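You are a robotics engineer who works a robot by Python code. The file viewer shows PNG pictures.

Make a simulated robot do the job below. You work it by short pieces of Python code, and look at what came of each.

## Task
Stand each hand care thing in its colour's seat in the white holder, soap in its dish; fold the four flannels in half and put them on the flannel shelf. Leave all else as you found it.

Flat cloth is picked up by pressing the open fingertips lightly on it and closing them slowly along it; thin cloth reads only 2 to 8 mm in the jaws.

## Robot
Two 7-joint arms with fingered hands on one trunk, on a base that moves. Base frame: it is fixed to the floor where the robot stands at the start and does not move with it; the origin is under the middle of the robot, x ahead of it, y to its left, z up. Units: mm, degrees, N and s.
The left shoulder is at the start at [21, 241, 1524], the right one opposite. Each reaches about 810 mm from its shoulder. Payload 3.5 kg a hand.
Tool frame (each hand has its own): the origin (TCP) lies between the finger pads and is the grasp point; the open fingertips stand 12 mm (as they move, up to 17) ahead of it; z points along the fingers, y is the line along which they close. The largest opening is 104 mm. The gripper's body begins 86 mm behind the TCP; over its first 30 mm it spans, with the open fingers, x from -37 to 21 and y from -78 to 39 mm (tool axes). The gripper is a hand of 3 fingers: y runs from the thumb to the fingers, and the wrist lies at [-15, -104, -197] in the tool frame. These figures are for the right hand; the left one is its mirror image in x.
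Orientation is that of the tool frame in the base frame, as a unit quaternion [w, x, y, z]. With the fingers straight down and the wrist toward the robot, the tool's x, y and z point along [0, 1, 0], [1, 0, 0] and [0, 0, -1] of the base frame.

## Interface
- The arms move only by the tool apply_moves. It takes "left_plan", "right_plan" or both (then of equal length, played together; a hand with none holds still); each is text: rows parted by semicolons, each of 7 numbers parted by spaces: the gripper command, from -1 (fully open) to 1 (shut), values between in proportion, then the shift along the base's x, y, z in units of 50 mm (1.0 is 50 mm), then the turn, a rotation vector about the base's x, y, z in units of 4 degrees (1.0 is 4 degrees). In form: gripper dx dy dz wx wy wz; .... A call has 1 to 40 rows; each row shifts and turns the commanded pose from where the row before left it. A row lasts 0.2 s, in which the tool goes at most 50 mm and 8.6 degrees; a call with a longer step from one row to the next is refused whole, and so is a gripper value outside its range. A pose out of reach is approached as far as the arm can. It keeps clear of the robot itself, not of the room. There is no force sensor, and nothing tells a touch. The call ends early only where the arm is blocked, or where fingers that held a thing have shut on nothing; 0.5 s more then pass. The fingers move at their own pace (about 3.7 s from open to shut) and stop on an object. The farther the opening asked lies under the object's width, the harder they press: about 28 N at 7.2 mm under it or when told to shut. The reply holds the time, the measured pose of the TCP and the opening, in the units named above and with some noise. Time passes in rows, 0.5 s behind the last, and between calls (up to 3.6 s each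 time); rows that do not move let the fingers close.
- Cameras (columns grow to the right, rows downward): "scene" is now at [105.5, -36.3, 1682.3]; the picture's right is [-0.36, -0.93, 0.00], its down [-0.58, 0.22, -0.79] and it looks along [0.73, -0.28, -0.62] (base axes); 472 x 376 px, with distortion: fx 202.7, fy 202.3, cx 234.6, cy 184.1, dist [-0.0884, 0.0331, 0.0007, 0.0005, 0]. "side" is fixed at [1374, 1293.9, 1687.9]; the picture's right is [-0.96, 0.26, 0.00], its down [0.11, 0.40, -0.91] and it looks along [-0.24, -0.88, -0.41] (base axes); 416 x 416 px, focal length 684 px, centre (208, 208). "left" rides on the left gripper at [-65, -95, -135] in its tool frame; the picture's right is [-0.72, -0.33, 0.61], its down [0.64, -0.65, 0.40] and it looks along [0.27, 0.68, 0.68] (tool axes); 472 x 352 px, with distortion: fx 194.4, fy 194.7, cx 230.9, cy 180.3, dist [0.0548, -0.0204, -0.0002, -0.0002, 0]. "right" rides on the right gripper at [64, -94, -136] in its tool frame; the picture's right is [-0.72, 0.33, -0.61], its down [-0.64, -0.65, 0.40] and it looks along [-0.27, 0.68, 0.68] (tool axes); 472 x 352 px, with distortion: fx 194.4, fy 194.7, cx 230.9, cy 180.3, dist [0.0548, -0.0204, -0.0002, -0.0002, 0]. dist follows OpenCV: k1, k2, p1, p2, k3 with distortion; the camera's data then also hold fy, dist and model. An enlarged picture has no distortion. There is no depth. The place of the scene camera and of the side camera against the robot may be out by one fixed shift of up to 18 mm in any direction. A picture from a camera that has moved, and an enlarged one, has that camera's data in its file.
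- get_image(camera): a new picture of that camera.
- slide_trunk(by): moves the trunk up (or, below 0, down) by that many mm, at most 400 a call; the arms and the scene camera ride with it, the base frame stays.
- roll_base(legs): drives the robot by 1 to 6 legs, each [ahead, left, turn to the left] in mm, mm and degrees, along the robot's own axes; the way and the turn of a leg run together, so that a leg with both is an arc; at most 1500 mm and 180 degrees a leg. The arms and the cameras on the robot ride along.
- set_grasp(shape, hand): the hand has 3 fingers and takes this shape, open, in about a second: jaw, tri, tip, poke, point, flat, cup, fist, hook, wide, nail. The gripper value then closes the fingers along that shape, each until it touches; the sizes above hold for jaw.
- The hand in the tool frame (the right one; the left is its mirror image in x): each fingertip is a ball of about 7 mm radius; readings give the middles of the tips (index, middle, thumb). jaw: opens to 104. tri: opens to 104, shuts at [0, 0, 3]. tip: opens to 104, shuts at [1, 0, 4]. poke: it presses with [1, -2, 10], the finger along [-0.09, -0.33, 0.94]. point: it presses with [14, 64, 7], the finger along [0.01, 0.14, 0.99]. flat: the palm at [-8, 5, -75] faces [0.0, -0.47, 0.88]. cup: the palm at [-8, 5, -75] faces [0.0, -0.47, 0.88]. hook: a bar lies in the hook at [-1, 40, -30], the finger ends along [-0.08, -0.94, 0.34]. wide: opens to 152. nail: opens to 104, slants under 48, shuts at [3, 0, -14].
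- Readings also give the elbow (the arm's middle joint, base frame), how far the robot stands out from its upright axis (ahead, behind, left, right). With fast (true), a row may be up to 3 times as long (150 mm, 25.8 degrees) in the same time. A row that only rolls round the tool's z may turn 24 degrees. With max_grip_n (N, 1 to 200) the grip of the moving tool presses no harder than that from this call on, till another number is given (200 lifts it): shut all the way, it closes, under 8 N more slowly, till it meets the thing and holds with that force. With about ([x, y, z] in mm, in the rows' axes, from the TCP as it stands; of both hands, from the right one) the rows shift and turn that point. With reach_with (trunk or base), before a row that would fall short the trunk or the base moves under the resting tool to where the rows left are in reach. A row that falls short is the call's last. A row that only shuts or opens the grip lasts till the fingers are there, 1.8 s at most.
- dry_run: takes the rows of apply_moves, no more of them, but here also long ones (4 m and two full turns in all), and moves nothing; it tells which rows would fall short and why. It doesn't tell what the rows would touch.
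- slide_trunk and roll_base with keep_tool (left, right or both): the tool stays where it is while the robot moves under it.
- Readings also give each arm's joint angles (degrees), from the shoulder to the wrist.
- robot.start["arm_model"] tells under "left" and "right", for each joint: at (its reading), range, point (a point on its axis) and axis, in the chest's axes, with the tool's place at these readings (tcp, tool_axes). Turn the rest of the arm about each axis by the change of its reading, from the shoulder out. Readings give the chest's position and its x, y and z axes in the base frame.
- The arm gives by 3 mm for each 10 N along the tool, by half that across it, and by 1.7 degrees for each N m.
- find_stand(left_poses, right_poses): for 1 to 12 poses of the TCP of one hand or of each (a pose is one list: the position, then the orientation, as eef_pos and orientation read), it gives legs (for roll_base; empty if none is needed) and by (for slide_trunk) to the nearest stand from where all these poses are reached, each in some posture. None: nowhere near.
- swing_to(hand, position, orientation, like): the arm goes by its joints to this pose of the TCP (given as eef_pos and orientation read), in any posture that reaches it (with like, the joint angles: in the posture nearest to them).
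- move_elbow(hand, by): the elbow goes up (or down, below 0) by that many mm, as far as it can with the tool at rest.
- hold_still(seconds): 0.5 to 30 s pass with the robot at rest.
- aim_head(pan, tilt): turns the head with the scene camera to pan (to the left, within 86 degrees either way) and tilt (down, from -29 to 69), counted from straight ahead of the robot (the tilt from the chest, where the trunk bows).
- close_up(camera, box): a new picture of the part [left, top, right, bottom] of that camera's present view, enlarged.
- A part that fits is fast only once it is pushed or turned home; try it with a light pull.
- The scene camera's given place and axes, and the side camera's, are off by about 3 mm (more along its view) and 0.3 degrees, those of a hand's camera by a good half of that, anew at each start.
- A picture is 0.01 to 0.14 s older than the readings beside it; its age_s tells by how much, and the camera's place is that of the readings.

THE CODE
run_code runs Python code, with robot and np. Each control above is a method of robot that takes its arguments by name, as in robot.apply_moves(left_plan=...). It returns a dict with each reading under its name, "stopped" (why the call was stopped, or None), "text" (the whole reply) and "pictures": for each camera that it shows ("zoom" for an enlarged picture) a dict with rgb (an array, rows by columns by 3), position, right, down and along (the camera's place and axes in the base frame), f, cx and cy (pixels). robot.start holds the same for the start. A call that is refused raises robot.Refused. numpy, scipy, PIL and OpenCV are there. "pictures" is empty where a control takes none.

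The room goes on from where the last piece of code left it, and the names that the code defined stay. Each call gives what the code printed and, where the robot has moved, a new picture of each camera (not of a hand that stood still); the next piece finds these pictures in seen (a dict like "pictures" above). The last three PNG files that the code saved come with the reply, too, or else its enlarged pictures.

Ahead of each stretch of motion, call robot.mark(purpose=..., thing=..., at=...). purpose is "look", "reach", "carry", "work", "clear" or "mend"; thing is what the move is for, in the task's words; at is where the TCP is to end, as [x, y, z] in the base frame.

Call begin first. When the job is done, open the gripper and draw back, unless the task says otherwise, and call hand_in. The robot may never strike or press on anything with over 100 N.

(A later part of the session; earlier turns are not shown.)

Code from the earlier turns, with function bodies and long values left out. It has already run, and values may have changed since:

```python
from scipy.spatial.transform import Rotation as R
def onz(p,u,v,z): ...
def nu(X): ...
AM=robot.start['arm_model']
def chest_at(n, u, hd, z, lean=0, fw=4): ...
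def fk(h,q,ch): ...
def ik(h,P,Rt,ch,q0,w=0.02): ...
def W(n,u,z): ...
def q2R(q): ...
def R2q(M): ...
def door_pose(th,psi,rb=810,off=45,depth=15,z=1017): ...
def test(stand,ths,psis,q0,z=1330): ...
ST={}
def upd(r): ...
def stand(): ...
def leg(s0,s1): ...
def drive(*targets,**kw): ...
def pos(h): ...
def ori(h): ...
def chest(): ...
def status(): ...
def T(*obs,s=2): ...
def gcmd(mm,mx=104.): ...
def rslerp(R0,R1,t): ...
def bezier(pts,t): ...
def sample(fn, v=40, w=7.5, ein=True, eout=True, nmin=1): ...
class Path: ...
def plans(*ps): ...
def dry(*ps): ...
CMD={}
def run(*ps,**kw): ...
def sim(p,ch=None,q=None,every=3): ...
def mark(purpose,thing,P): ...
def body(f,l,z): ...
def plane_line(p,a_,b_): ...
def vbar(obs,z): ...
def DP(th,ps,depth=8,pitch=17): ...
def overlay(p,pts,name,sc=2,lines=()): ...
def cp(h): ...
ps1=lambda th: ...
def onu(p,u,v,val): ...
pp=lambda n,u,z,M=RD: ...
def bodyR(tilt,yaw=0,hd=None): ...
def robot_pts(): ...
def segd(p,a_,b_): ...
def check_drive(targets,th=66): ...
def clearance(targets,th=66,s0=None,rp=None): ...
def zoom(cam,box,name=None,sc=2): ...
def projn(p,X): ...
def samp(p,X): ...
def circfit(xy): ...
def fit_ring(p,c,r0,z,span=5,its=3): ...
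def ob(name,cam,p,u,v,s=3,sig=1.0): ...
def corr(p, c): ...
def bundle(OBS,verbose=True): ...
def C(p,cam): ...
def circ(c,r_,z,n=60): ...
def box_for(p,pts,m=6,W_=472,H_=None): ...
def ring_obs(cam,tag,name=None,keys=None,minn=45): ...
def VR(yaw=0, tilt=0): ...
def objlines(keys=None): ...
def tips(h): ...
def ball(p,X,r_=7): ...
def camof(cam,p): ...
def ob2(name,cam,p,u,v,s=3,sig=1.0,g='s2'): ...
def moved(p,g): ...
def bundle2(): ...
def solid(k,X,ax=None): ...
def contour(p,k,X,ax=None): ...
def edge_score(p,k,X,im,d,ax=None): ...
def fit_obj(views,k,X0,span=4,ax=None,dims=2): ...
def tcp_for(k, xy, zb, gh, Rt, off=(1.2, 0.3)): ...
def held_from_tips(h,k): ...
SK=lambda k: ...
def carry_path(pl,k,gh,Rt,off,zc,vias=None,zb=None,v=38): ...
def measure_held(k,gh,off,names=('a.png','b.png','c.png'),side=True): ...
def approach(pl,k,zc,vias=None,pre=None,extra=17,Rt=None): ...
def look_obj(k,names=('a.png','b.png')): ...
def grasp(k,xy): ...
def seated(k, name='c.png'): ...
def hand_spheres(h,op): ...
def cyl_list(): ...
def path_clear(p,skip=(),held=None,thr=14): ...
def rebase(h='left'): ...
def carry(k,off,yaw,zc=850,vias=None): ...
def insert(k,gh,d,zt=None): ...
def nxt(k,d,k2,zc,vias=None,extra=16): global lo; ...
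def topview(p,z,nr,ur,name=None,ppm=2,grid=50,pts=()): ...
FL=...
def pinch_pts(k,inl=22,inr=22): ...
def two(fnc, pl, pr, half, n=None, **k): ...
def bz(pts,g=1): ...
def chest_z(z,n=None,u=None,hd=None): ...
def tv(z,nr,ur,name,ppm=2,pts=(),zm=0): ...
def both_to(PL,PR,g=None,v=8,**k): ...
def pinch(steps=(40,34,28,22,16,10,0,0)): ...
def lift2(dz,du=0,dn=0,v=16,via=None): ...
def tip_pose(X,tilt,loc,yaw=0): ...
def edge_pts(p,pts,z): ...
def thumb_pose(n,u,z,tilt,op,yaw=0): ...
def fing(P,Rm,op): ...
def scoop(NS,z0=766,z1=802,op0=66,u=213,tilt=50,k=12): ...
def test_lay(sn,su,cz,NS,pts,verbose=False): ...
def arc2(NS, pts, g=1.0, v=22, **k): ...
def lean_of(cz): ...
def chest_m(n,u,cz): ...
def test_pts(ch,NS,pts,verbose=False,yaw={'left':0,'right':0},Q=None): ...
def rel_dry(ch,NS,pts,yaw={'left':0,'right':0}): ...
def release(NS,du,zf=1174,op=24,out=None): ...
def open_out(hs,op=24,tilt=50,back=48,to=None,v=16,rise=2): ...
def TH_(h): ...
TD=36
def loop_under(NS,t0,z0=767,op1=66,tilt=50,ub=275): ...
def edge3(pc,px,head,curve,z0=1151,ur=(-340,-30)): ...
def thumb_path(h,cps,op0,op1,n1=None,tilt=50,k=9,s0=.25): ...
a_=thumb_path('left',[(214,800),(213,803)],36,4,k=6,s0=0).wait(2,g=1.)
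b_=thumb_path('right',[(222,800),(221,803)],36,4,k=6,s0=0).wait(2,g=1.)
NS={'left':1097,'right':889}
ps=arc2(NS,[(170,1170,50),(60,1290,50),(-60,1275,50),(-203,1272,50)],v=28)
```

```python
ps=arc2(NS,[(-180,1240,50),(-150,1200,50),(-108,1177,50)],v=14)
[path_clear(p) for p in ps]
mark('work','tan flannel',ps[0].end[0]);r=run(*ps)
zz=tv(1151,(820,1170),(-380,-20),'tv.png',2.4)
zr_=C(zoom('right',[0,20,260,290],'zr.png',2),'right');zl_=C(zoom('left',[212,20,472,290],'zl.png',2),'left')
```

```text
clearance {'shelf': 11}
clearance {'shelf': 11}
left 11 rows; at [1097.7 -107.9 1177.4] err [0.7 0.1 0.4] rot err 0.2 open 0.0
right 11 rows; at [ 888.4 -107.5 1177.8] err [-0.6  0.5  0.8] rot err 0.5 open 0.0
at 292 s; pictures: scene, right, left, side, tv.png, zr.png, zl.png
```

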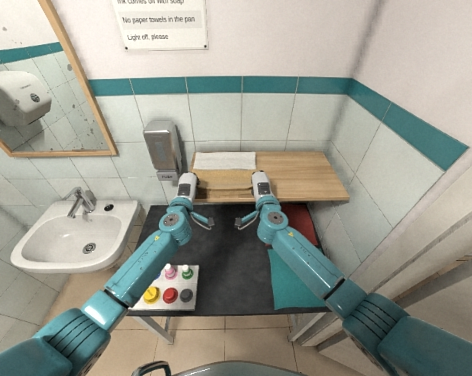

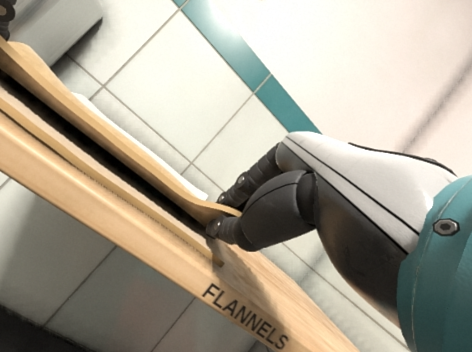

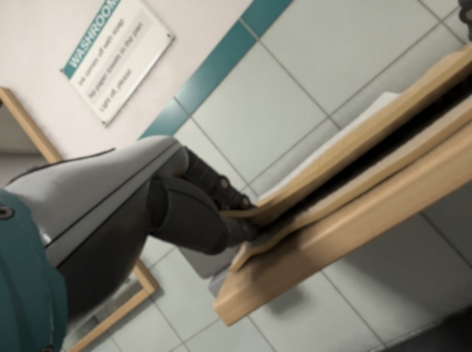

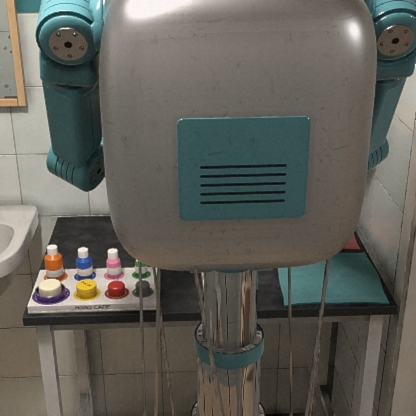

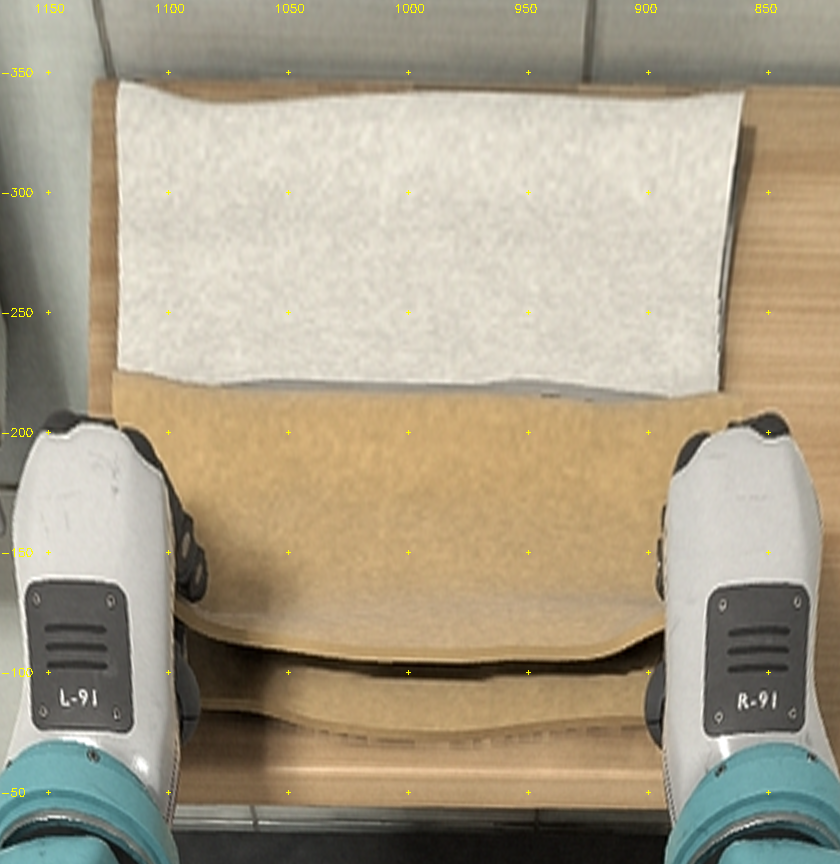

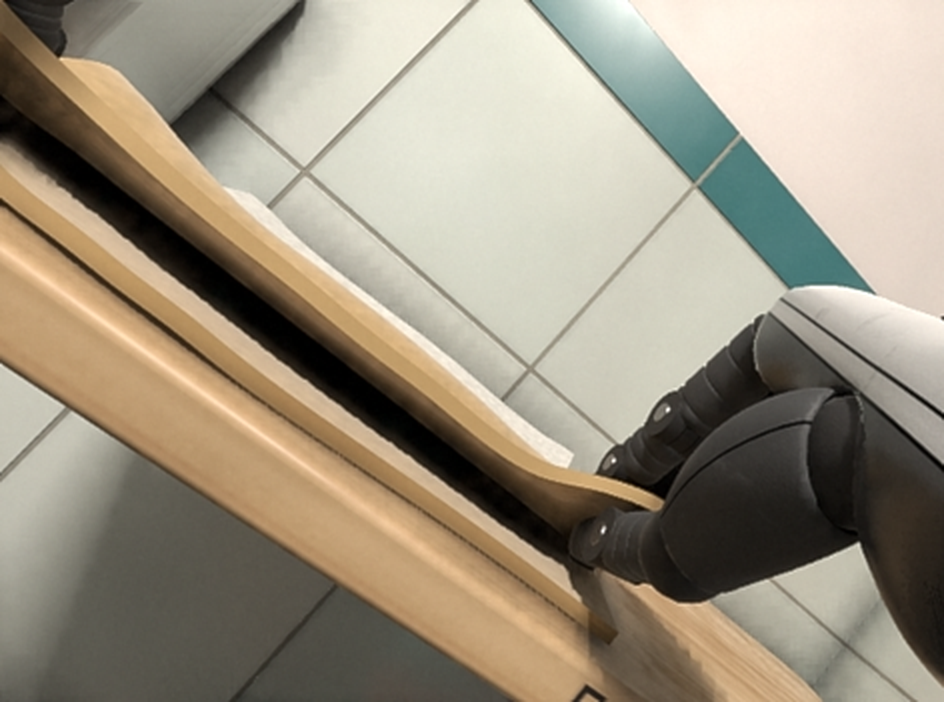

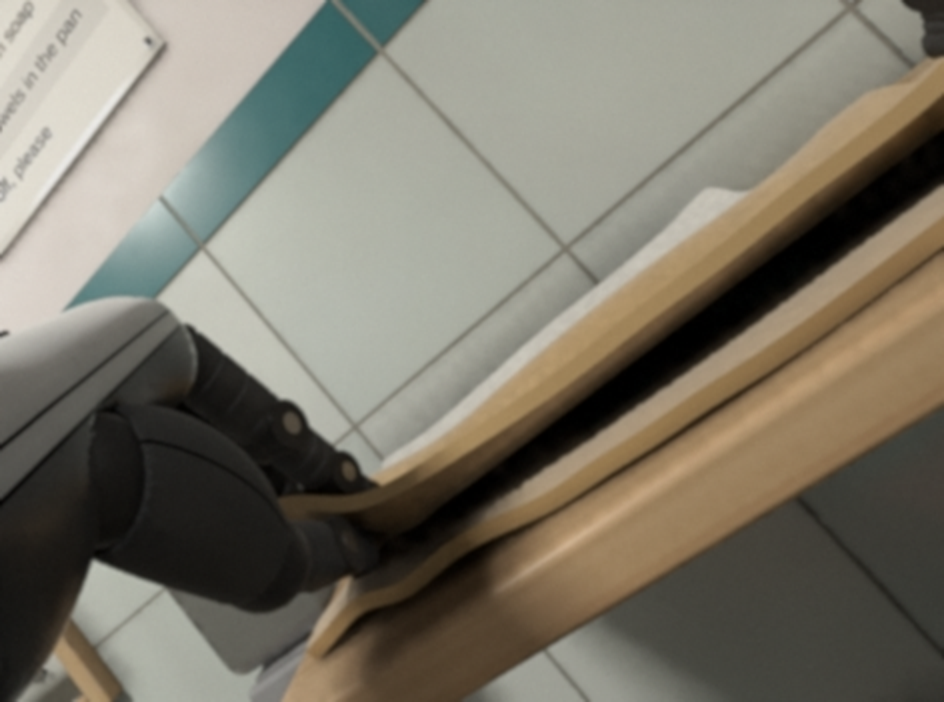

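```python
top=[(1095,-124),(1080,-116),(1050,-110),(1010,-106.5),(970,-106),(925,-107),(910,-111),(897,-118)]
print(edge3(zr_,[(100,110),(200,195),(300,275),(400,360),(500,450),(580,480)],zz,top,1151,(-200,-30)))
print(edge3(zl_,[(350,500),(450,460),(560,378),(700,272),(850,155)],zz,top,1151,(-200,-30)))
print([np.round(nu(onz(zl_,x/2,y/2,1148.5))) for x,y in[(320,655),(450,570),(600,480),(850,305)]])
print([np.round(nu(onz(zr_,x/2,y/2,1148.5))) for x,y in[(612,642),(500,565),(350,460),(200,352),(60,240)]])
```

```text
[array([1047.1,  -85. , 1174.9]), array([1022.6,  -83. , 1174.6]), array([ 996.7,  -81. , 1175.1]), array([ 968. ,  -81.5, 1174.4]), array([ 933.9,  -84.5, 1172.3]), array([ 912. ,  -81.5, 1180.2])]
[array([1081.9,  -87.5, 1181.9]), array([1052.5,  -87.5, 1173.5]), array([1018.1,  -84. , 1173.4]), array([ 981. ,  -83. , 1173.2]), array([ 946.7,  -83. , 1173.5])]
[array([1126.,  -96., 1148.]), array([1073.,  -91., 1148.]), array([1027.,  -81., 1148.]), array([ 965.,  -82., 1148.])]
[array([ 870.,  -86., 1148.]), array([ 913.,  -82., 1148.]), array([ 960.,  -78., 1148.]), array([ 999.,  -77., 1148.]), array([1034.,  -83., 1148.])]
at 292 s; pictures: none, as the robot has not moved
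```

```python
status()
def swivel(h,q,ch):
    pp=fk(h,q,ch)[2];S,E,Wr=pp[1],pp[3],pp[5];ax=(Wr-S)/np.linalg.norm(Wr-S);e=E-S-ax*((E-S)@ax)
    dn=np.array([0,0,-1.]);dn=dn-ax*(dn@ax);dn/=np.linalg.norm(dn);sd=np.cross(ax,dn)*(1 if h=='left' else -1)
    return round(np.degrees(np.arctan2(e@sd,e@dn))),round(np.linalg.norm(e))
for h in NS: print(h,swivel(h,ST[h+'_joint angles'],chest()))
def wall_clear(pp):
    # upper arm, elbow, forearm against side wall (n<533,u<215) and trim (n<548,150<u<215)
    best=1e9
    for A,B,r0,r1 in((pp[1],pp[3],62,52),(pp[3],pp[5],52,38)):
        for t in np.linspace(0,1,9):
            X=nu(A+(B-A)*t);r_=r0+(r1-r0)*t
            d1=np.hypot(max(X[0]-533,0),max(X[1]-215,0));d2=np.hypot(max(X[0]-548,0),max(X[1]-215,0,150-X[1]))
            best=min(best,min(d1,d2)-r_)
    return best
def lay_sim(st,cz,yaw,NSf,pts,q0,verbose=False,off=(0,0)):
    ch=chest_at(*st,cz);out=[]
    for h,n_ in NSf.items():
        q=np.array(q0[h],float);worst=0;mm=1e9;wc=1e9;dmax=0;rg=np.array(AM[h]['range'])
        for i,(u_,z_,tl) in enumerate(pts):
            for _ in range(2): q,e,er=ik(h,W(n_,u_,z_),VR(yaw[h],tl),ch,q)
            worst=max(worst,e+er*4);mm=min(mm,np.minimum(q-rg[:,0],rg[:,1]-q).min());pp=fk(h,q,ch)[2];wc=min(wc,wall_clear(pp));dmax=max(dmax,np.linalg.norm(pp[5]-pp[1]))
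            if verbose: print(h,(round(u_),round(z_)),np.round(q),'elb',np.round(nu(pp[3])),'wr',np.round(nu(pp[5])),swivel(h,q,ch),'wall %.0f'%wall_clear(pp))
        out.append((round(worst),round(mm),round(dmax),round(wc)))
    return out
back=[(10,1070,50),(10,1170,50),(-20,1250,50),(-100,1275,50),(-190,1275,50),(-260,1275,50),(-316,1302,50),(-305,1245,50),(-275,1200,50),(-228,1176,50),(-170,1190,50)]
q0={'left':[-5.6,21.1,-51.5,96.4,-88.3,-52.4,105.0],'right':[-8.7,15.8,-46.6,95.1,-93.0,-48.0,103.9]}
for st in((850,400,-90),(880,400,-90),(910,390,-90),(880,400,-96),(910,400,-98),(940,400,-102)):
    for yw in(0,-12,-24):
        print(st,yw,lay_sim(st,1500,{'left':yw,'right':yw},{'left':838,'right':631},back,q0))
```

```text
t 291.6 stand [979.8 525.5 -90.1] chest [ 980.   518.4 1506.9] lean 0.3 out [640.0, 240.0, 340.0, 330.0] trunk [-601.0, 153.0]
left [1097.7 -107.9 1177.4] z [ -0. -77. -64.] y [ -0. -64.  77.] open 0.0 q [23.7, 7.6, -33.4, 76.3, -61.2, -30.2, 80.1] elbow [1245.3  357.2 1240. ]
right [ 888.4 -107.5 1177.8] z [  0. -77. -64.] y [  1. -64.  77.] open 0.0 q [25.6, 5.8, -37.3, 74.1, -62.8, -33.5, 82.2] elbow [ 726.   348.8 1244. ]
left (23, 156)
right (24, 151)
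(850, 400, -90) 0 [(0, 10, 560, 267), (0, 8, 507, -54)]
(850, 400, -90) -12 [(0, 18, 549, 312), (0, 9, 512, -52)]
(850, 400, -90) -24 [(0, 20, 551, 355), (0, 13, 528, -10)]
(880, 400, -90) 0 [(0, 5, 574, 267), (0, 8, 508, -54)]
(880, 400, -90) -12 [(0, 13, 561, 312), (0, 8, 509, -52)]
(880, 400, -90) -24 [(0, 13, 560, 355), (0, 11, 523, -8)]
(910, 390, -90) 0 [(0, 3, 580, 267), (0, 7, 501, -53)]
(910, 390, -90) -12 [(0, 9, 565, 312), (0, 7, 500, -52)]
(910, 390, -90) -24 [(0, 6, 562, 355), (0, 9, 511, -10)]
(880, 400, -96) 0 [(0, 12, 552, 267), (0, 12, 531, -53)]
(880, 400, -96) -12 [(0, 21, 538, 312), (0, 12, 533, -50)]
(880, 400, -96) -24 [(0, 20, 537, 355), (0, 15, 547, 6)]
(910, 400, -98) 0 [(0, 9, 559, 267), (0, 14, 541, -52)]
(910, 400, -98) -12 [(0, 18, 544, 312), (0, 13, 540, -38)]
(910, 400, -98) -24 [(0, 21, 540, 355), (0, 16, 551, 12)]
(940, 400, -102) 0 [(0, 9, 561, 267), (0, 18, 560, -49)]
(940, 400, -102) -12 [(0, 18, 543, 312), (0, 17, 557, -22)]
(940, 400, -102) -24 [(0, 23, 537, 355), (0, 18, 566, 24)]
at 292 s; pictures: none, as the robot has not moved
```

```python
LOG=[('left',[17.6,13.1,-42.5,105.5,-34.8,-57.2,55.5]),('right',[16.1,18.7,-39.7,108.7,-30.7,-55.2,55.0]),('left',[17.7,13.7,-42.7,111.9,-37.0,-59.5,54.1]),('right',[4.6,-0.1,-21.1,115.2,-29.6,-44.7,27.3]),
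('left',[37.9,0.3,-41.7,50.0,-57.6,-30.6,87.7]),('right',[32.0,0.3,-29.1,56.1,-56.9,-24.1,75.5]),('left',[-12.2,19.9,-51.5,111.7,-74.6,-54.6,83.6]),('right',[-17.9,19.3,-43.1,113.7,-75.4,-46.7,82.2]),('left',q0['left']),('right',q0['right'])]
for h,q in LOG: print(h,q,swivel(h,q,chest()))
lay_sim((910,400,-98),1500,{'left':-24,'right':-24},{'left':838,'right':631},back,q0,True)
```

```text
left [17.6, 13.1, -42.5, 105.5, -34.8, -57.2, 55.5] (25, 213)
right [16.1, 18.7, -39.7, 108.7, -30.7, -55.2, 55.0] (30, 218)
left [17.7, 13.7, -42.7, 111.9, -37.0, -59.5, 54.1] (25, 224)
right [4.6, -0.1, -21.1, 115.2, -29.6, -44.7, 27.3] (2, 229)
left [37.9, 0.3, -41.7, 50.0, -57.6, -30.6, 87.7] (29, 96)
right [32.0, 0.3, -29.1, 56.1, -56.9, -24.1, 75.5] (18, 111)
left [-12.2, 19.9, -51.5, 111.7, -74.6, -54.6, 83.6] (4, 223)
right [-17.9, 19.3, -43.1, 113.7, -75.4, -46.7, 82.2] (2, 226)
left [-5.6, 21.1, -51.5, 96.4, -88.3, -52.4, 105.0] (18, 197)
right [-8.7, 15.8, -46.6, 95.1, -93.0, -48.0, 103.9] (9, 194)
left (10, 1070) [  2.  13. -59.  88. -90. -43. 104.] elb [1183.  314. 1201.] wr [ 941.  203. 1117.] (15, 181) wall 355
left (10, 1170) [  4.  17. -60. 111. -67. -48.  76.] elb [1202.  302. 1205.] wr [ 941.  203. 1217.] (17, 222) wall 355
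left (-20, 1250) [ 13.  17. -59. 121. -48. -56.  60.] elb [1196.  254. 1215.] wr [ 941.  173. 1297.] (25, 238) wall 355
left (-100, 1275) [ 25.  16. -54. 113. -35. -52.  58.] elb [1187.  196. 1238.] wr [ 941.   93. 1322.] (34, 225) wall 359
left (-190, 1275) [ 35.  14. -50.  95. -29. -41.  61.] elb [1171.  152. 1266.] wr [ 941.    3. 1322.] (39, 194) wall 370
left (-260, 1275) [ 43.  10. -49.  77. -28. -30.  64.] elb [1147.  120. 1294.] wr [ 941.  -67. 1322.] (40, 157) wall 370
left (-316, 1302) [ 54.   7. -49.  60. -23. -23.  64.] elb [1123.   89. 1336.] wr [ 941. -123. 1349.] (43, 121) wall 370
left (-305, 1245) [ 45.   2. -39.  56. -41. -16.  69.] elb [1104.  115. 1304.] wr [ 941. -112. 1292.] (31, 110) wall 370
left (-275, 1200) [ 36.  -2. -31.  58. -55. -12.  72.] elb [1095.  151. 1271.] wr [ 941.  -82. 1247.] (19, 116) wall 370
left (-228, 1176) [ 27.  -0. -32.  69. -57. -15.  71.] elb [1107.  189. 1241.] wr [ 941.  -35. 1223.] (17, 140) wall 370
left (-170, 1190) [ 20.   6. -39.  87. -48. -26.  63.] elb [1140.  220. 1223.] wr [ 941.   23. 1237.] (20, 178) wall 370
right (10, 1070) [-10.  20. -35.  96. -87. -53. 105.] elb [ 585.  449. 1211.] wr [ 706.  216. 1117.] (22, 196) wall 99
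right (10, 1170) [-11.  25. -34. 119. -70. -57.  82.] elb [ 563.  456. 1220.] wr [ 706.  216. 1217.] (24, 234) wall 95
right (-20, 1250) [ -2.  24. -33. 128. -54. -64.  64.] elb [ 557.  409. 1218.] wr [ 706.  186. 1297.] (26, 248) wall 72
right (-100, 1275) [ 14.  19. -32. 117. -46. -63.  59.] elb [ 572.  331. 1224.] wr [ 706.  106. 1322.] (27, 231) wall 34
right (-190, 1275) [ 27.  13. -32.  95. -45. -55.  62.] elb [ 595.  261. 1246.] wr [ 706.   16. 1322.] (27, 194) wall 12
right (-260, 1275) [ 39.   7. -32.  74. -47. -48.  68.] elb [ 617.  208. 1280.] wr [ 706.  -54. 1322.] (27, 151) wall 17
right (-316, 1302) [ 51.   2. -32.  54. -49. -42.  73.] elb [ 639.  161. 1330.] wr [ 706. -110. 1349.] (27, 106) wall 39
right (-305, 1245) [ 48.   2. -35.  49. -58. -40.  86.] elb [ 640.  172. 1315.] wr [ 706.  -99. 1292.] (29, 94) wall 40
right (-275, 1200) [ 41.   4. -37.  54. -63. -42.  91.] elb [ 633.  198. 1287.] wr [ 706.  -69. 1247.] (30, 105) wall 33
right (-228, 1176) [ 31.   9. -37.  67. -62. -45.  89.] elb [ 616.  241. 1254.] wr [ 706.  -22. 1223.] (29, 136) wall 20
right (-170, 1190) [ 21.  15. -37.  87. -57. -51.  80.] elb [ 591.  291. 1232.] wr [ 706.   36. 1237.] (30, 179) wall 22
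at 292 s; pictures: none, as the robot has not moved
```

```python
pp=fk('right',ST['right_joint angles'],chest())[2];L1=np.linalg.norm(pp[3]-pp[1]);L2=np.linalg.norm(pp[5]-pp[3]);print(L1,L2,chest()[1].T@(pp[1]-chest()[0]))
SH={h:chest()[1].T@(fk(h,ST[h+'_joint angles'],chest())[2][1]-chest()[0]) for h in NS}
def arm_geo(h,ch,P,Rm,sw):
    S=ch[0]+ch[1]@SH[h];Wr=P+Rm@np.array([-15 if h=='right' else 15,-104,-197.]);d=np.linalg.norm(Wr-S);ax=(Wr-S)/d
    x=(d*d+L1**2-L2**2)/(2*d);r_=np.sqrt(max(L1**2-x*x,0))+8
    dn=np.array([0,0,-1.]);dn=dn-ax*(dn@ax);dn/=np.linalg.norm(dn);sd=np.cross(ax,dn)*(1 if h=='left' else -1)
    E=S+ax*x+r_*(dn*np.cos(np.radians(sw))+sd*np.sin(np.radians(sw)))
    return [None,S,None,E,None,Wr],d
res=[]
for sn in range(880,1021,20):
  for su in(370,385,400,420):
    for hd in(-90,-94,-98,-102,-106):
      for yr in(-20,-30):
        ch=chest_at(sn,su,hd,1490);wc=1e9;dr=0;dl=0
        for (u_,z_,tl) in back[2:]:
            g_,d=arm_geo('right',ch,W(631,u_,z_),VR(yr,tl),32);wc=min(wc,wall_clear(g_));dr=max(dr,d)
            g_,d=arm_geo('left',ch,W(838,u_,z_),VR(-22,tl),32);dl=max(dl,d)
        if max(dl,dr)<562: res.append((round(wc),sn,su,hd,yr,round(dl),round(dr)))
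for su in(370,385,400,420):
    for yr in(-20,-30): print(sorted([x for x in res if x[2]==su and x[4]==yr])[::-1][:3])
```

```text
302.9403501784617 279.86075597922735 [  20.  -240.5   -0. ]
[(60, 1020, 370, -106, -20, 536, 553), (55, 1020, 370, -102, -20, 551, 537), (48, 1000, 370, -106, -20, 525, 550)]
[(71, 1020, 370, -106, -30, 536, 561), (66, 1020, 370, -102, -30, 551, 545), (58, 1000, 370, -106, -30, 525, 560)]
[(46, 1000, 385, -102, -20, 551, 548), (39, 980, 385, -106, -20, 526, 562), (33, 980, 385, -102, -20, 541, 546)]
[(56, 1000, 385, -102, -30, 551, 558), (42, 980, 385, -102, -30, 541, 557), (36, 980, 385, -98, -30, 556, 541)]
[(37, 980, 400, -102, -20, 552, 560), (24, 960, 400, -102, -20, 543, 559), (19, 960, 400, -98, -20, 558, 543)]
[(27, 960, 400, -98, -30, 558, 555), (14, 940, 400, -98, -30, 549, 556), (1, 920, 400, -98, -30, 540, 557)]
[(1, 920, 420, -98, -20, 557, 561), (-28, 880, 420, -94, -20, 558, 548)]
[]
at 292 s; pictures: none, as the robot has not moved
```

```python
def chest_h(n,u,hd,cz):
    ln=max(0,(1301-cz)*0.117);return chest_at(n,u,hd,cz,ln,7+335*np.sin(np.radians(ln)))
print(nu(chest_h(979.8,525.5,-90,1257)[0]))
YW={'left':-18,'right':-25}
redp={'left':[(786,-142,824,36),(810,20,824,36),(831,177,824,36)],'right':[(600,-138,824,36),(622,20,824,36),(645,177,824,36)]}
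scp={'left':[(848,241,819,50),(830,189,799,50),(837,210,811,50)],'right':[(645,241,819,50),(621,189,799,50),(630,210,811,50)]}
front=[(-20,1250,50),(-100,1275,50),(-205,1272,50),(-170,1225,50),(-108,1177,50),(-50,1190,50)]
res=[]
for sn in range(840,1001,20):
  for su in(470,490,510,530,550):
    for hd in(-94,-100,-106,-112):
        ch=chest_h(sn,su,hd,1245);ch2=chest_h(sn,su,hd,1490);wc=1e9;dm=0;dm2=0;col=1e9
        for h in NS:
            for (n_,u_,z_,tl) in redp[h]+scp[h]:
                g_,d=arm_geo(h,ch,W(n_,u_,z_),VR(YW[h],tl),30);wc=min(wc,wall_clear(g_));dm=max(dm,d)
                col=min(col,np.linalg.norm(nu(g_[5])[:2]-[sn,su]))
            for (u_,z_,tl) in front:
                g_,d=arm_geo(h,ch2,W(838 if h=='left' else 631,u_,z_),VR(YW[h],tl),32);wc=min(wc,wall_clear(g_));dm2=max(dm2,d)
        if max(dm,dm2)<566 and wc>20: res.append((round(col),round(wc),sn,su,hd,round(dm),round(dm2)))
for x in sorted(res)[::-1][:14]: print(x)
print('ref col',np.linalg.norm(np.array([880,459])-[980,525.5]))
```

```text
[ 979.8  488.4 1257. ]
(83, 22, 880, 510, -100, 544, 558)
(75, 78, 1000, 470, -112, 559, 566)
(75, 70, 1000, 470, -106, 561, 542)
(73, 30, 900, 510, -100, 550, 556)
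(69, 67, 980, 490, -106, 560, 559)
(68, 24, 880, 490, -106, 549, 563)
(67, 39, 920, 510, -100, 560, 554)
(57, 69, 980, 470, -112, 556, 564)
(57, 62, 980, 470, -106, 549, 540)
(56, 58, 960, 490, -106, 549, 559)
(55, 32, 900, 490, -106, 548, 561)
(55, 24, 900, 490, -100, 537, 537)
(48, 50, 940, 490, -106, 548, 559)
(48, 43, 940, 490, -100, 558, 535)
ref col 120.09267254916097
at 292 s; pictures: none, as the robot has not moved
```

```python
YW={'left':-15,'right':-20}
res=[]
for sn in range(780,921,20):
  for su in(530,550,570,590,610):
    for hd in(-90,-95,-100,-105):
      for cz in(1170,1200,1230):
        ch=chest_h(sn,su,hd,cz);wc=1e9;dm=0;col=1e9;dmin=1e9
        for h in NS:
            for (n_,u_,z_,tl) in redp[h]+scp[h]:
                g_,d=arm_geo(h,ch,W(n_,u_,z_),VR(YW[h],tl),30);wc=min(wc,wall_clear(g_));dm=max(dm,d);dmin=min(dmin,d)
                for t in(0,.25,.5): col=min(col,np.linalg.norm(nu(g_[5]+(g_[3]-g_[5])*t)[:2]-[sn,su]))
        if dm<562 and col>118: res.append((round(wc),round(col),sn,su,hd,cz,round(dmin),round(dm)))
for cz in(1170,1200,1230):
    for x in sorted([x for x in res if x[5]==cz])[::-1][:6]: print(x)
```

```text
(35, 163, 920, 610, -105, 1170, 312, 561)
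(28, 164, 900, 610, -105, 1170, 315, 562)
(28, 163, 920, 610, -100, 1170, 298, 553)
(27, 143, 920, 590, -105, 1170, 300, 543)
(22, 143, 920, 590, -100, 1170, 287, 539)
(20, 164, 900, 610, -100, 1170, 301, 543)
(34, 123, 920, 570, -105, 1200, 324, 557)
(28, 123, 920, 570, -100, 1200, 313, 555)
(27, 144, 900, 590, -100, 1200, 325, 559)
(27, 124, 900, 570, -105, 1200, 327, 557)
(20, 148, 880, 590, -100, 1200, 329, 556)
(20, 129, 880, 570, -105, 1200, 331, 558)
(14, 118, 860, 550, -100, 1230, 350, 556)
(7, 129, 840, 550, -100, 1230, 354, 558)
(1, 157, 820, 570, -95, 1230, 359, 562)
(0, 142, 820, 550, -100, 1230, 345, 560)
(0, 129, 840, 550, -95, 1230, 346, 554)
(-6, 152, 800, 570, -95, 1230, 351, 562)
at 292 s; pictures: none, as the robot has not moved
```

```python
YW={'left':-20,'right':-20}
def rel_dry2(ch,PT):
    c0,C0=chest();ps=[]
    for h,pts in PT.items():
        p=Path(h)
        for (n_,u_,z_,tl) in pts:
            P=c0+C0@ch[1].T@(W(n_,u_,z_)-ch[0]);Rm=C0@ch[1].T@VR(YW[h],tl)
            p.L.append((P,Rm,1.))
        ps.append(p)
    rw={}
    for p in ps:
        P0,R0=p.P0,p.R0;rows=[]
        for P,Rm,g in p.L:
            rows.append(' '.join('%.4f'%x for x in[g,*((P-P0)/50),*(np.degrees(R.from_matrix(Rm@R0.T).as_rotvec())/4)]));P0,R0=P,Rm
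        rw[p.h+'_plan']=';'.join(rows)
    print(robot.dry_run(**rw)['text'].split('\n')[0])
for st,cz in(((910,595,-102),1195),((910,580,-102),1200)):
    rel_dry2(chest_h(*st,cz),{h:redp[h]+scp[h] for h in NS})
    ch=chest_h(*st,cz)
    for h in NS:
        q=np.array(ST[h+'_joint angles'],float)
        for (n_,u_,z_,tl) in redp[h]+scp[h]:
            for _ in range(3): q,e,er=ik(h,W(n_,u_,z_),VR(YW[h],tl),ch,q)
            pp=fk(h,q,ch)[2];print(h,n_,u_,np.round(q),round(e),'elb',np.round(nu(pp[3])),'wr',np.round(nu(pp[5])),swivel(h,q,ch),round(wall_clear(pp)))
rel_dry2(chest_h(995,380,-103,1490),{h:[(n0,0,1100,50)]+[(n_,*x) for x in back[2:]] for h,n0,n_ in(('left',925,838),('right',718,631))})
```

```text
every row is in reach
left 786 -142 [ 53.  -3. -39.  49. -39. -25.  66.] 0 elb [1048.  250.  976.] wr [869.  41. 922.] (25, 95) 298
left 810 20 [ 26.   8. -45.  96. -40. -46.  57.] 0 elb [1126.  357.  902.] wr [893. 203. 922.] (19, 196) 307
left 831 177 [  4.  12. -54. 117. -59. -55.  61.] 0 elb [1171.  467.  892.] wr [914. 360. 922.] (0, 232) 356
left 848 241 [  1.  20. -68. 111. -91. -62.  90.] 0 elb [1212.  479.  902.] wr [937. 441. 866.] (-7, 223) 412
left 830 189 [  7.  17. -65. 103. -87. -58.  93.] 0 elb [1188.  449.  894.] wr [919. 389. 846.] (5, 209) 372
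left 837 210 [  5.  18. -66. 108. -88. -59.  91.] 0 elb [1198.  462.  897.] wr [926. 410. 858.] (0, 216) 387
right 600 -138 [ 56.  -0. -31.  42. -49. -29.  76.] 0 elb [623. 326. 988.] wr [654.  56. 922.] (23, 78) 41
right 622 20 [ 25.  15. -34.  96. -39. -50.  63.] 0 elb [575. 474. 908.] wr [676. 214. 922.] (25, 196) 80
right 645 177 [ -1.  24. -36. 124. -53. -56.  67.] 0 elb [560. 613. 910.] wr [699. 371. 922.] (18, 241) 179
right 645 241 [ -9.  33. -46. 119. -87. -61.  98.] 0 elb [529. 657. 937.] wr [705. 451. 866.] (15, 235) 246
right 621 189 [ -1.  31. -43. 111. -82. -56. 101.] 0 elb [528. 620. 925.] wr [681. 399. 846.] (30, 222) 190
right 630 210 [ -5.  32. -44. 115. -83. -58.  99.] 0 elb [527. 636. 930.] wr [690. 420. 858.] (26, 229) 212
every row is in reach
left 786 -142 [ 50.  -2. -39.  53. -39. -27.  65.] 0 elb [1053.  246.  972.] wr [869.  41. 922.] (25, 103) 298
left 810 20 [ 23.   7. -45.  97. -42. -46.  58.] 0 elb [1127.  355.  904.] wr [893. 203. 922.] (17, 197) 307
left 831 177 [  2.  12. -55. 117. -62. -55.  63.] 0 elb [1172.  465.  898.] wr [914. 360. 922.] (-3, 231) 356
left 848 241 [ -1.  20. -69. 110. -93. -63.  92.] 0 elb [1212.  474.  908.] wr [937. 441. 866.] (-10, 220) 412
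left 830 189 [  6.  16. -66. 102. -89. -58.  94.] 0 elb [1188.  444.  900.] wr [919. 389. 846.] (2, 207) 372
left 837 210 [  3.  18. -67. 106. -90. -60.  92.] 0 elb [1198.  457.  902.] wr [926. 410. 858.] (-3, 215) 387
right 600 -138 [ 52.   1. -32.  48. -47. -31.  74.] 0 elb [618. 327. 981.] wr [654.  56. 922.] (24, 91) 37
right 622 20 [ 23.  16. -34.  98. -40. -50.  63.] 0 elb [574. 474. 911.] wr [676. 214. 922.] (25, 200) 79
right 645 177 [ -4.  24. -36. 124. -55. -55.  69.] 0 elb [560. 613. 918.] wr [699. 371. 922.] (17, 242) 179
right 645 241 [-12.  33. -46. 119. -89. -62. 101.] 0 elb [529. 653. 946.] wr [705. 451. 866.] (12, 234) 246
right 621 189 [ -4.  32. -43. 111. -84. -57. 103.] 0 elb [528. 616. 933.] wr [681. 399. 846.] (30, 222) 190
right 630 210 [ -7.  33. -44. 115. -85. -59. 101.] 0 elb [527. 632. 939.] wr [690. 420. 858.] (25, 229) 212
every row is in reach
at 292 s; pictures: scene, side
```

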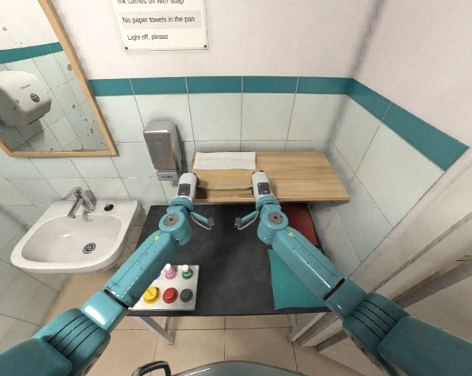

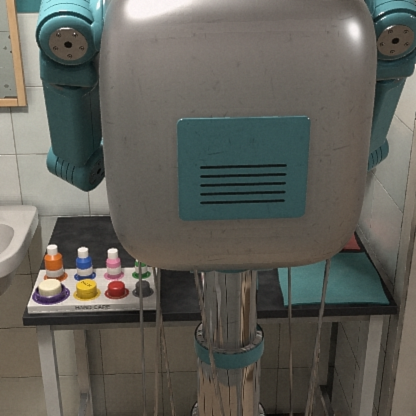

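```python
ps=open_out(NS,to={'left':(W(1020,40,1228),VR(-8,38)),'right':(W(828,12,1228),VR(-8,38))},v=18,rise=3)
for P,Rm,g in ps[0].L: print(np.round(nu(P)),end=' ')
[path_clear(p) for p in ps]
mark('clear','tan flannel',ps[0].end[0]);r=run(*ps)
zz=tv(1155,(820,1170),(-380,-20),'tv.png',2.4)
```

```text
[1097. -109. 1178.] [1097. -111. 1180.] [1097. -113. 1182.] [1097. -115. 1185.] [1097. -115. 1185.] [1097. -106. 1185.] [1096.  -89. 1186.] [1093.  -72. 1188.] [1087.  -56. 1191.] [1080.  -41. 1195.] [1072.  -26. 1200.] [1063.  -13. 1205.] [1054.    0. 1210.] [1043.   13. 1216.] [1033.   26. 1221.] [1024.   35. 1226.] [1020.   40. 1228.] clearance {'shelf': 9}
clearance {'shelf': 9}
left 17 rows; at [1020.6   40.1 1228.2] err [0.6 0.1 0.2] rot err 0.2 open 24.2
right 17 rows; at [ 827.8   12.2 1228.2] err [-0.2  0.2  0.2] rot err 0.3 open 23.9
at 296 s; pictures: scene, right, left, side, tv.png
```

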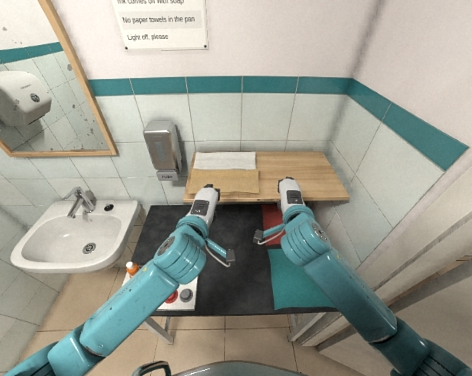

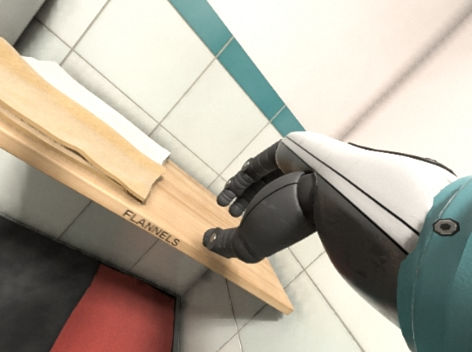

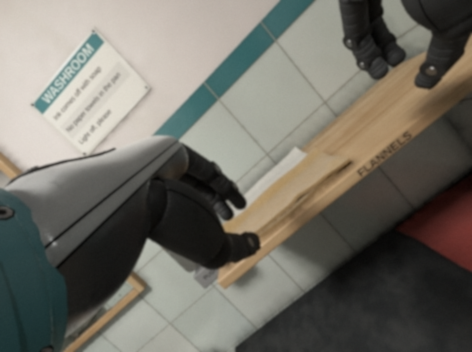

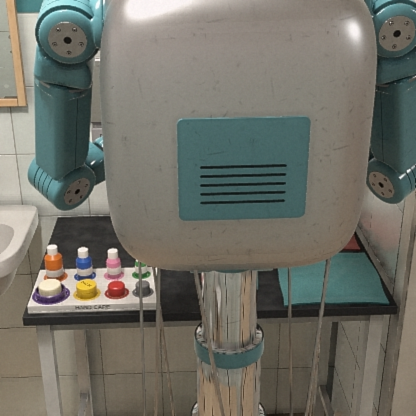

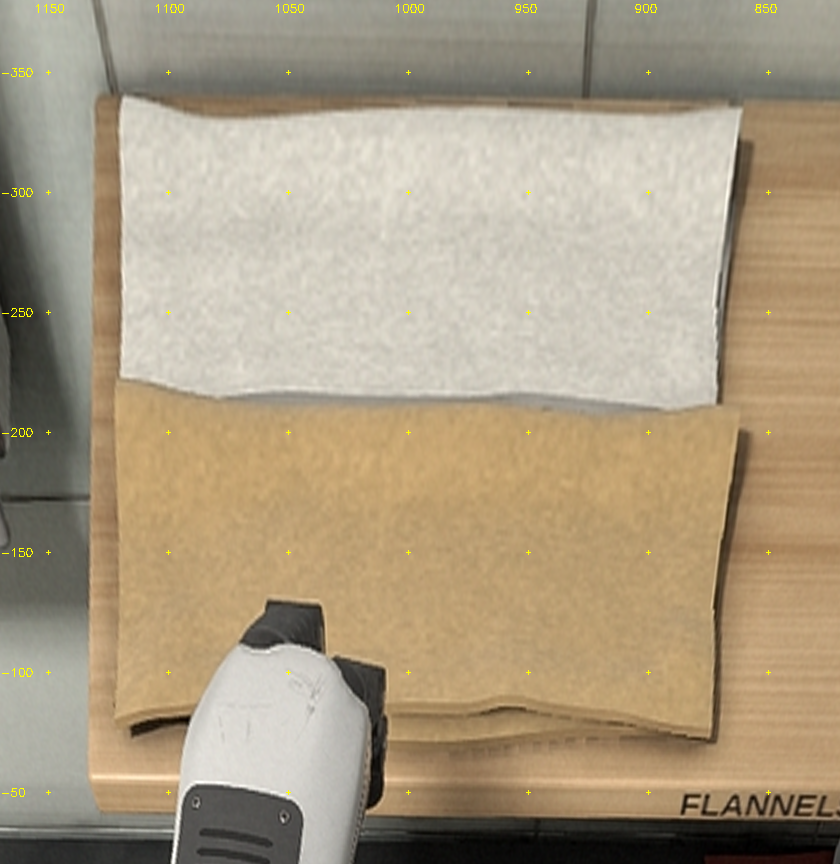

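```python
T1=(912,585,-102)
def ride(h,st,dz=0):
    s=stand();X=nu(pos(h));d=np.radians(st[2]-s[2]);v=X[:2]-s[:2]
    return W(*(np.array(st[:2])+[v[0]*np.cos(d)-v[1]*np.sin(d),v[0]*np.sin(d)+v[1]*np.cos(d)]),X[2]+dz)
print(nu(ride('left',T1,-309)),nu(ride('right',T1,-309)))
mark('reach','teal flannel',ride('left',T1,-309))
r=drive(T1)
if not r.get('stopped'): upd(robot.slide_trunk(by=-309))
status()
zz=tv(805,(520,880),(-360,240),'tv.png',1.6,pts=list(FL['teal'])+list(FL['red']))
```

```text
[851.8 101.6 919.2] [657.4 114.1 919.2]
legs [[-52.1, -73.9, -11.9]]
stand [ 909.2  576.6 -101.7]
t 301.7 stand [ 909.1  576.8 -101.7] chest [ 901.4  531.8 1198. ] lean 7.7 out [540.0, 240.0, 360.0, 300.0] trunk [-292.0, 462.0]
left [854.  100.  920.2] z [-21. -58. -79.] y [-27. -74.  62.] open 24.2 q [15.3, 13.9, -47.2, 124.4, -35.5, -62.7, 46.5] elbow [1171.8  396.   903. ]
right [659.  111.9 919.8] z [-21. -58. -79.] y [-26. -74.  62.] open 23.9 q [1.0, -4.0, -19.3, 125.7, -36.3, -50.7, 25.7] elbow [693.6 562.7 894. ]
at 302 s; pictures: scene, right, left, side, tv.png
```

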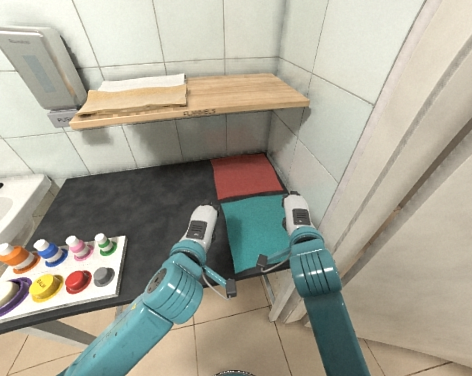

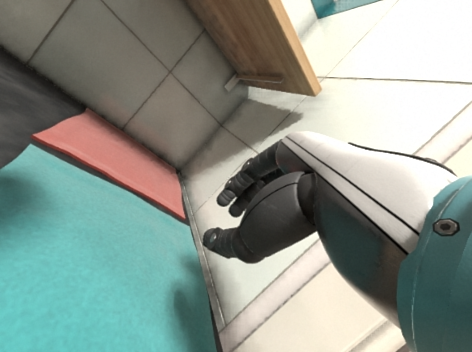

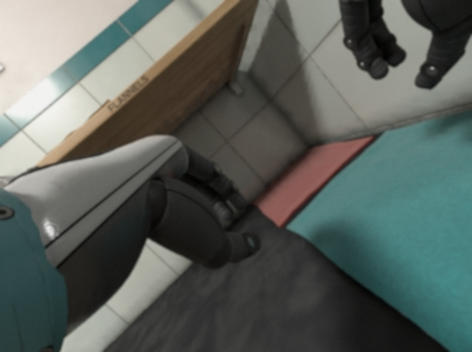

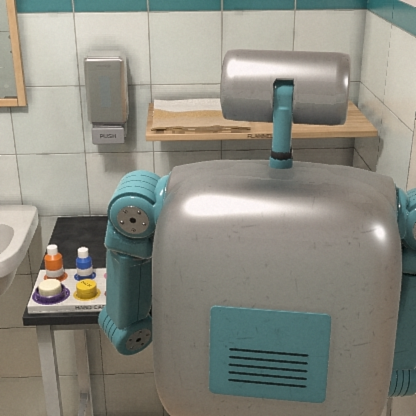

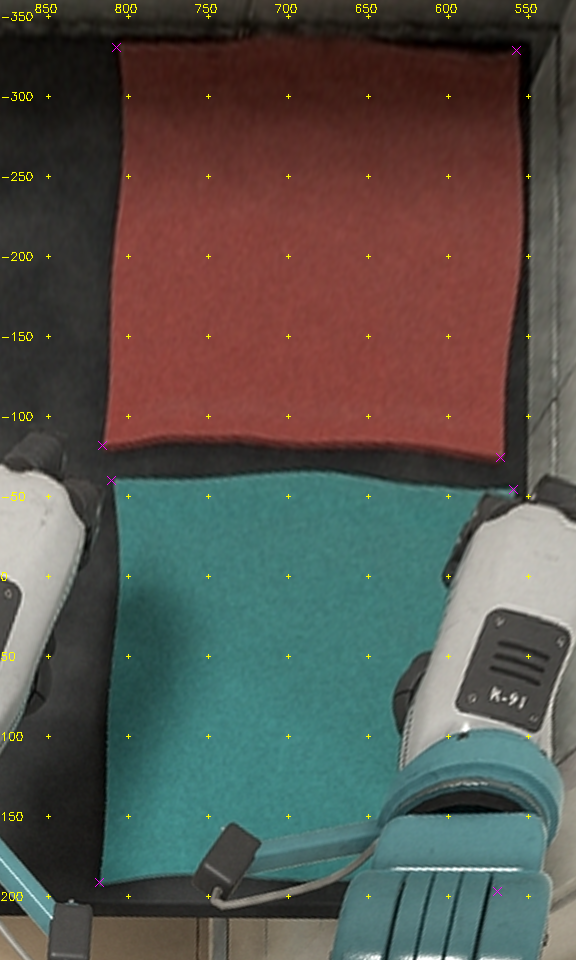

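```python
rebase('left');rebase('right')
pr={'left':(791,146),'right':(604,149)}
ps=[]
for h in pr:
    p=cp(h);P,Rm=tip_pose((*pr[h],808.6),TD,TH_(h),YW[h])
    p.to(P,Rm,via=[P+W(10,0,55),P+W(0,0,30)],v=20,rt=(0,.7));ps.append(p)
ps2=[]
for p,du in zip(ps,(42,37)):
    q=Path(p.h,*p.end);q.to(q.P0+W(41,du,0),v=14,nmin=6);ps2.append(q)
full=[]
for p,q in zip(ps,ps2):
    f=cp(p.h);f.L=p.L+q.L;full.append(f)
dry(*full);[path_clear(p) for p in full];print([len(p.L) for p in ps+ps2])
mark('reach','teal flannel',ps[0].end[0]);r=run(*ps)
print(ST['left_fingertips'],ST['right_fingertips'])
if not r.get('stopped'):
    mark('carry','teal flannel',ps2[0].end[0]);r=run(*ps2)
    zz=tv(805,(540,920),(-80,280),'tv.png',2.4)
status()
```

```text
14 rows: every row is in reach
left fingertips at the last pose, as now bent (base frame): [[829.0, -7.0, 831.0], [841.0, -19.0, 830.0], [856.0, 12.0, 808.0]]
right fingertips at the last pose, as now bent (base frame): [[654.0, 20.0, 831.0], [642.0, 32.0, 831.0], [672.0, 48.0, 809.0]]
clearance {}
clearance {}
[8, 8, 6, 6]
left 8 rows; at [786.1 133.5 823.9] err [0.1 1.2 0.6] rot err 11.8 open 24.2
right 8 rows; at [600.2 135.6 824.9] err [1.3 0.7 1.3] rot err 11.3 open 24.2
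[[-5.4, 19.2, 3.8], [11.5, 18.8, 4.0], [-0.3, -19.0, 3.1]] [[5.9, 19.4, 4.1], [-10.8, 18.9, 3.6], [-0.4, -18.1, 2.9]]
left 6 rows; at [826.2 173.8 824.2] err [-0.8 -0.5  0.9] rot err 11.7 open 24.7
right 6 rows; at [638.6 171.2 824.2] err [-1.3 -0.7  0.6] rot err 11.3 open 25.0
t 305.5 stand [ 909.1  576.7 -101.7] chest [ 901.2  531.8 1198.2] lean 7.7 out [480.0, 240.0, 380.0, 360.0] trunk [-292.0, 462.0]
left [826.2 173.8 824.2] z [-32. -50. -81.] y [-42. -69.  59.] open 24.7 q [5.1, 18.1, -53.1, 116.1, -45.1, -44.4, 56.4] elbow [1202.3  445.3  901. ]
right [638.6 171.2 824.2] z [-31. -50. -81.] y [-42. -69.  59.] open 25.0 q [-3.9, 12.4, -32.7, 117.1, -59.9, -61.0, 66.7] elbow [621.  606.8 899. ]
at 305 s; pictures: scene, right, left, side, tv.png
```

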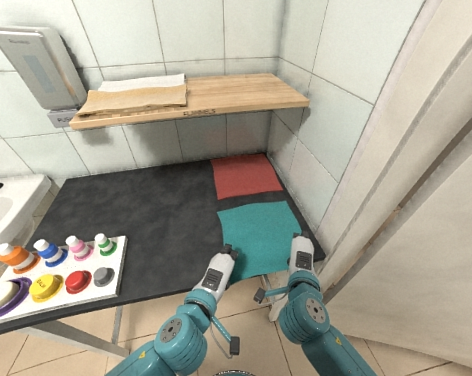

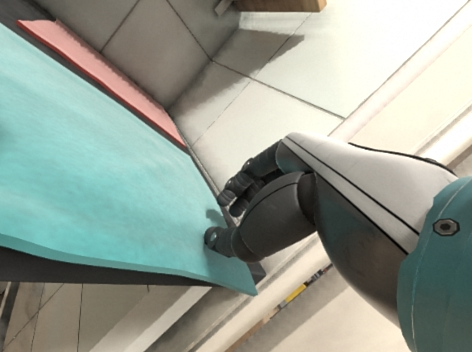

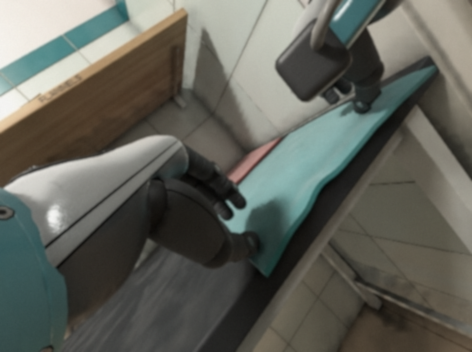

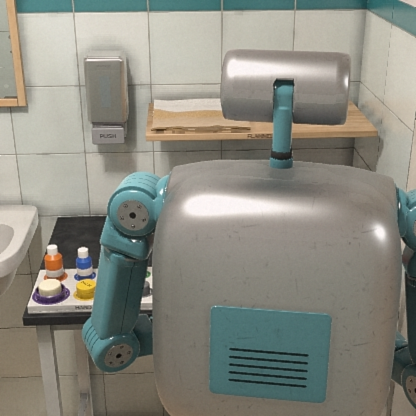

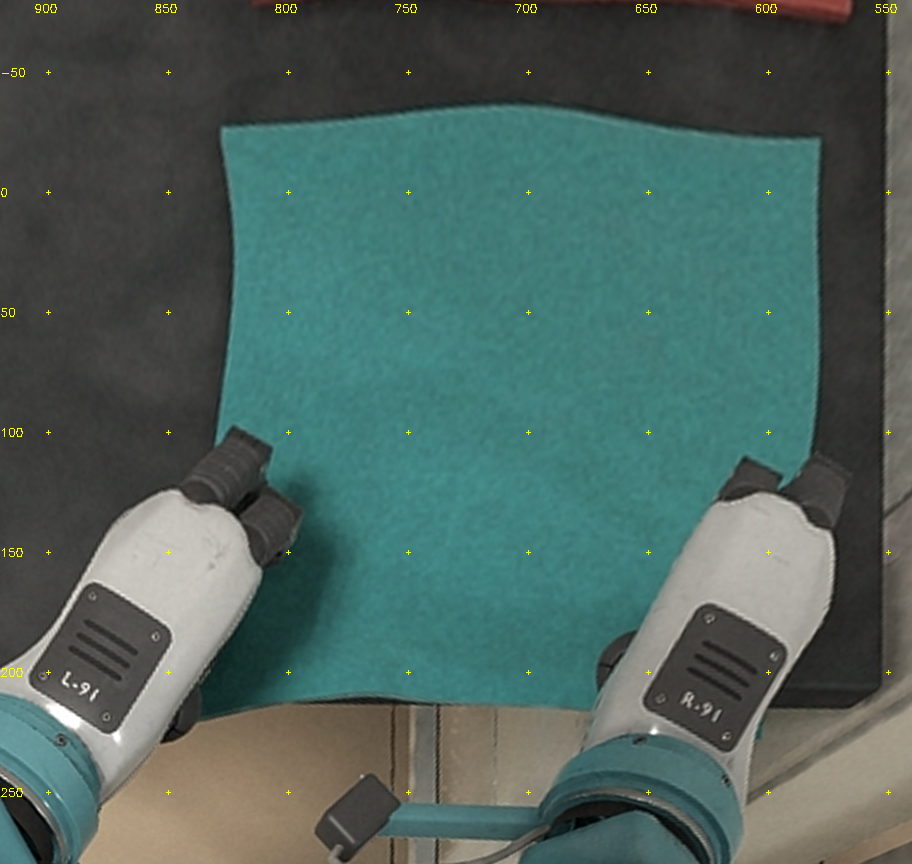

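```python
def rebase(h='left'): CMD[h]=(pos(h),ori(h),CMD[h][2])
for h in NS:
    Rz=R.from_rotvec([0,0,np.radians(-11.6)]).as_matrix();CMD[h]=(CMD[h][0],Rz@CMD[h][1],CMD[h][2])
    print(h,np.degrees(R.from_matrix(ori(h)@CMD[h][1].T).magnitude()),[np.round(nu(pos(h)+ori(h)@np.array(t)),1) for t in ST[h+'_fingertips']])
zr_=C(zoom('right',[0,170,290,330],'zr.png',2),'right');zl_=C(zoom('left',[200,40,460,300],'zl.png',2),'left')
```

```text
left 0.4911298104405189 [array([812.4, 161.6, 832.6]), array([826.8, 152.9, 832.1]), array([833. , 185.5, 810.4])]
right 0.5449490881206579 [array([634.3, 152.6, 832.3]), array([620.4, 161.9, 832.5]), array([644.9, 182.5, 811.2])]
at 305 s; pictures: zr.png, zl.png
```

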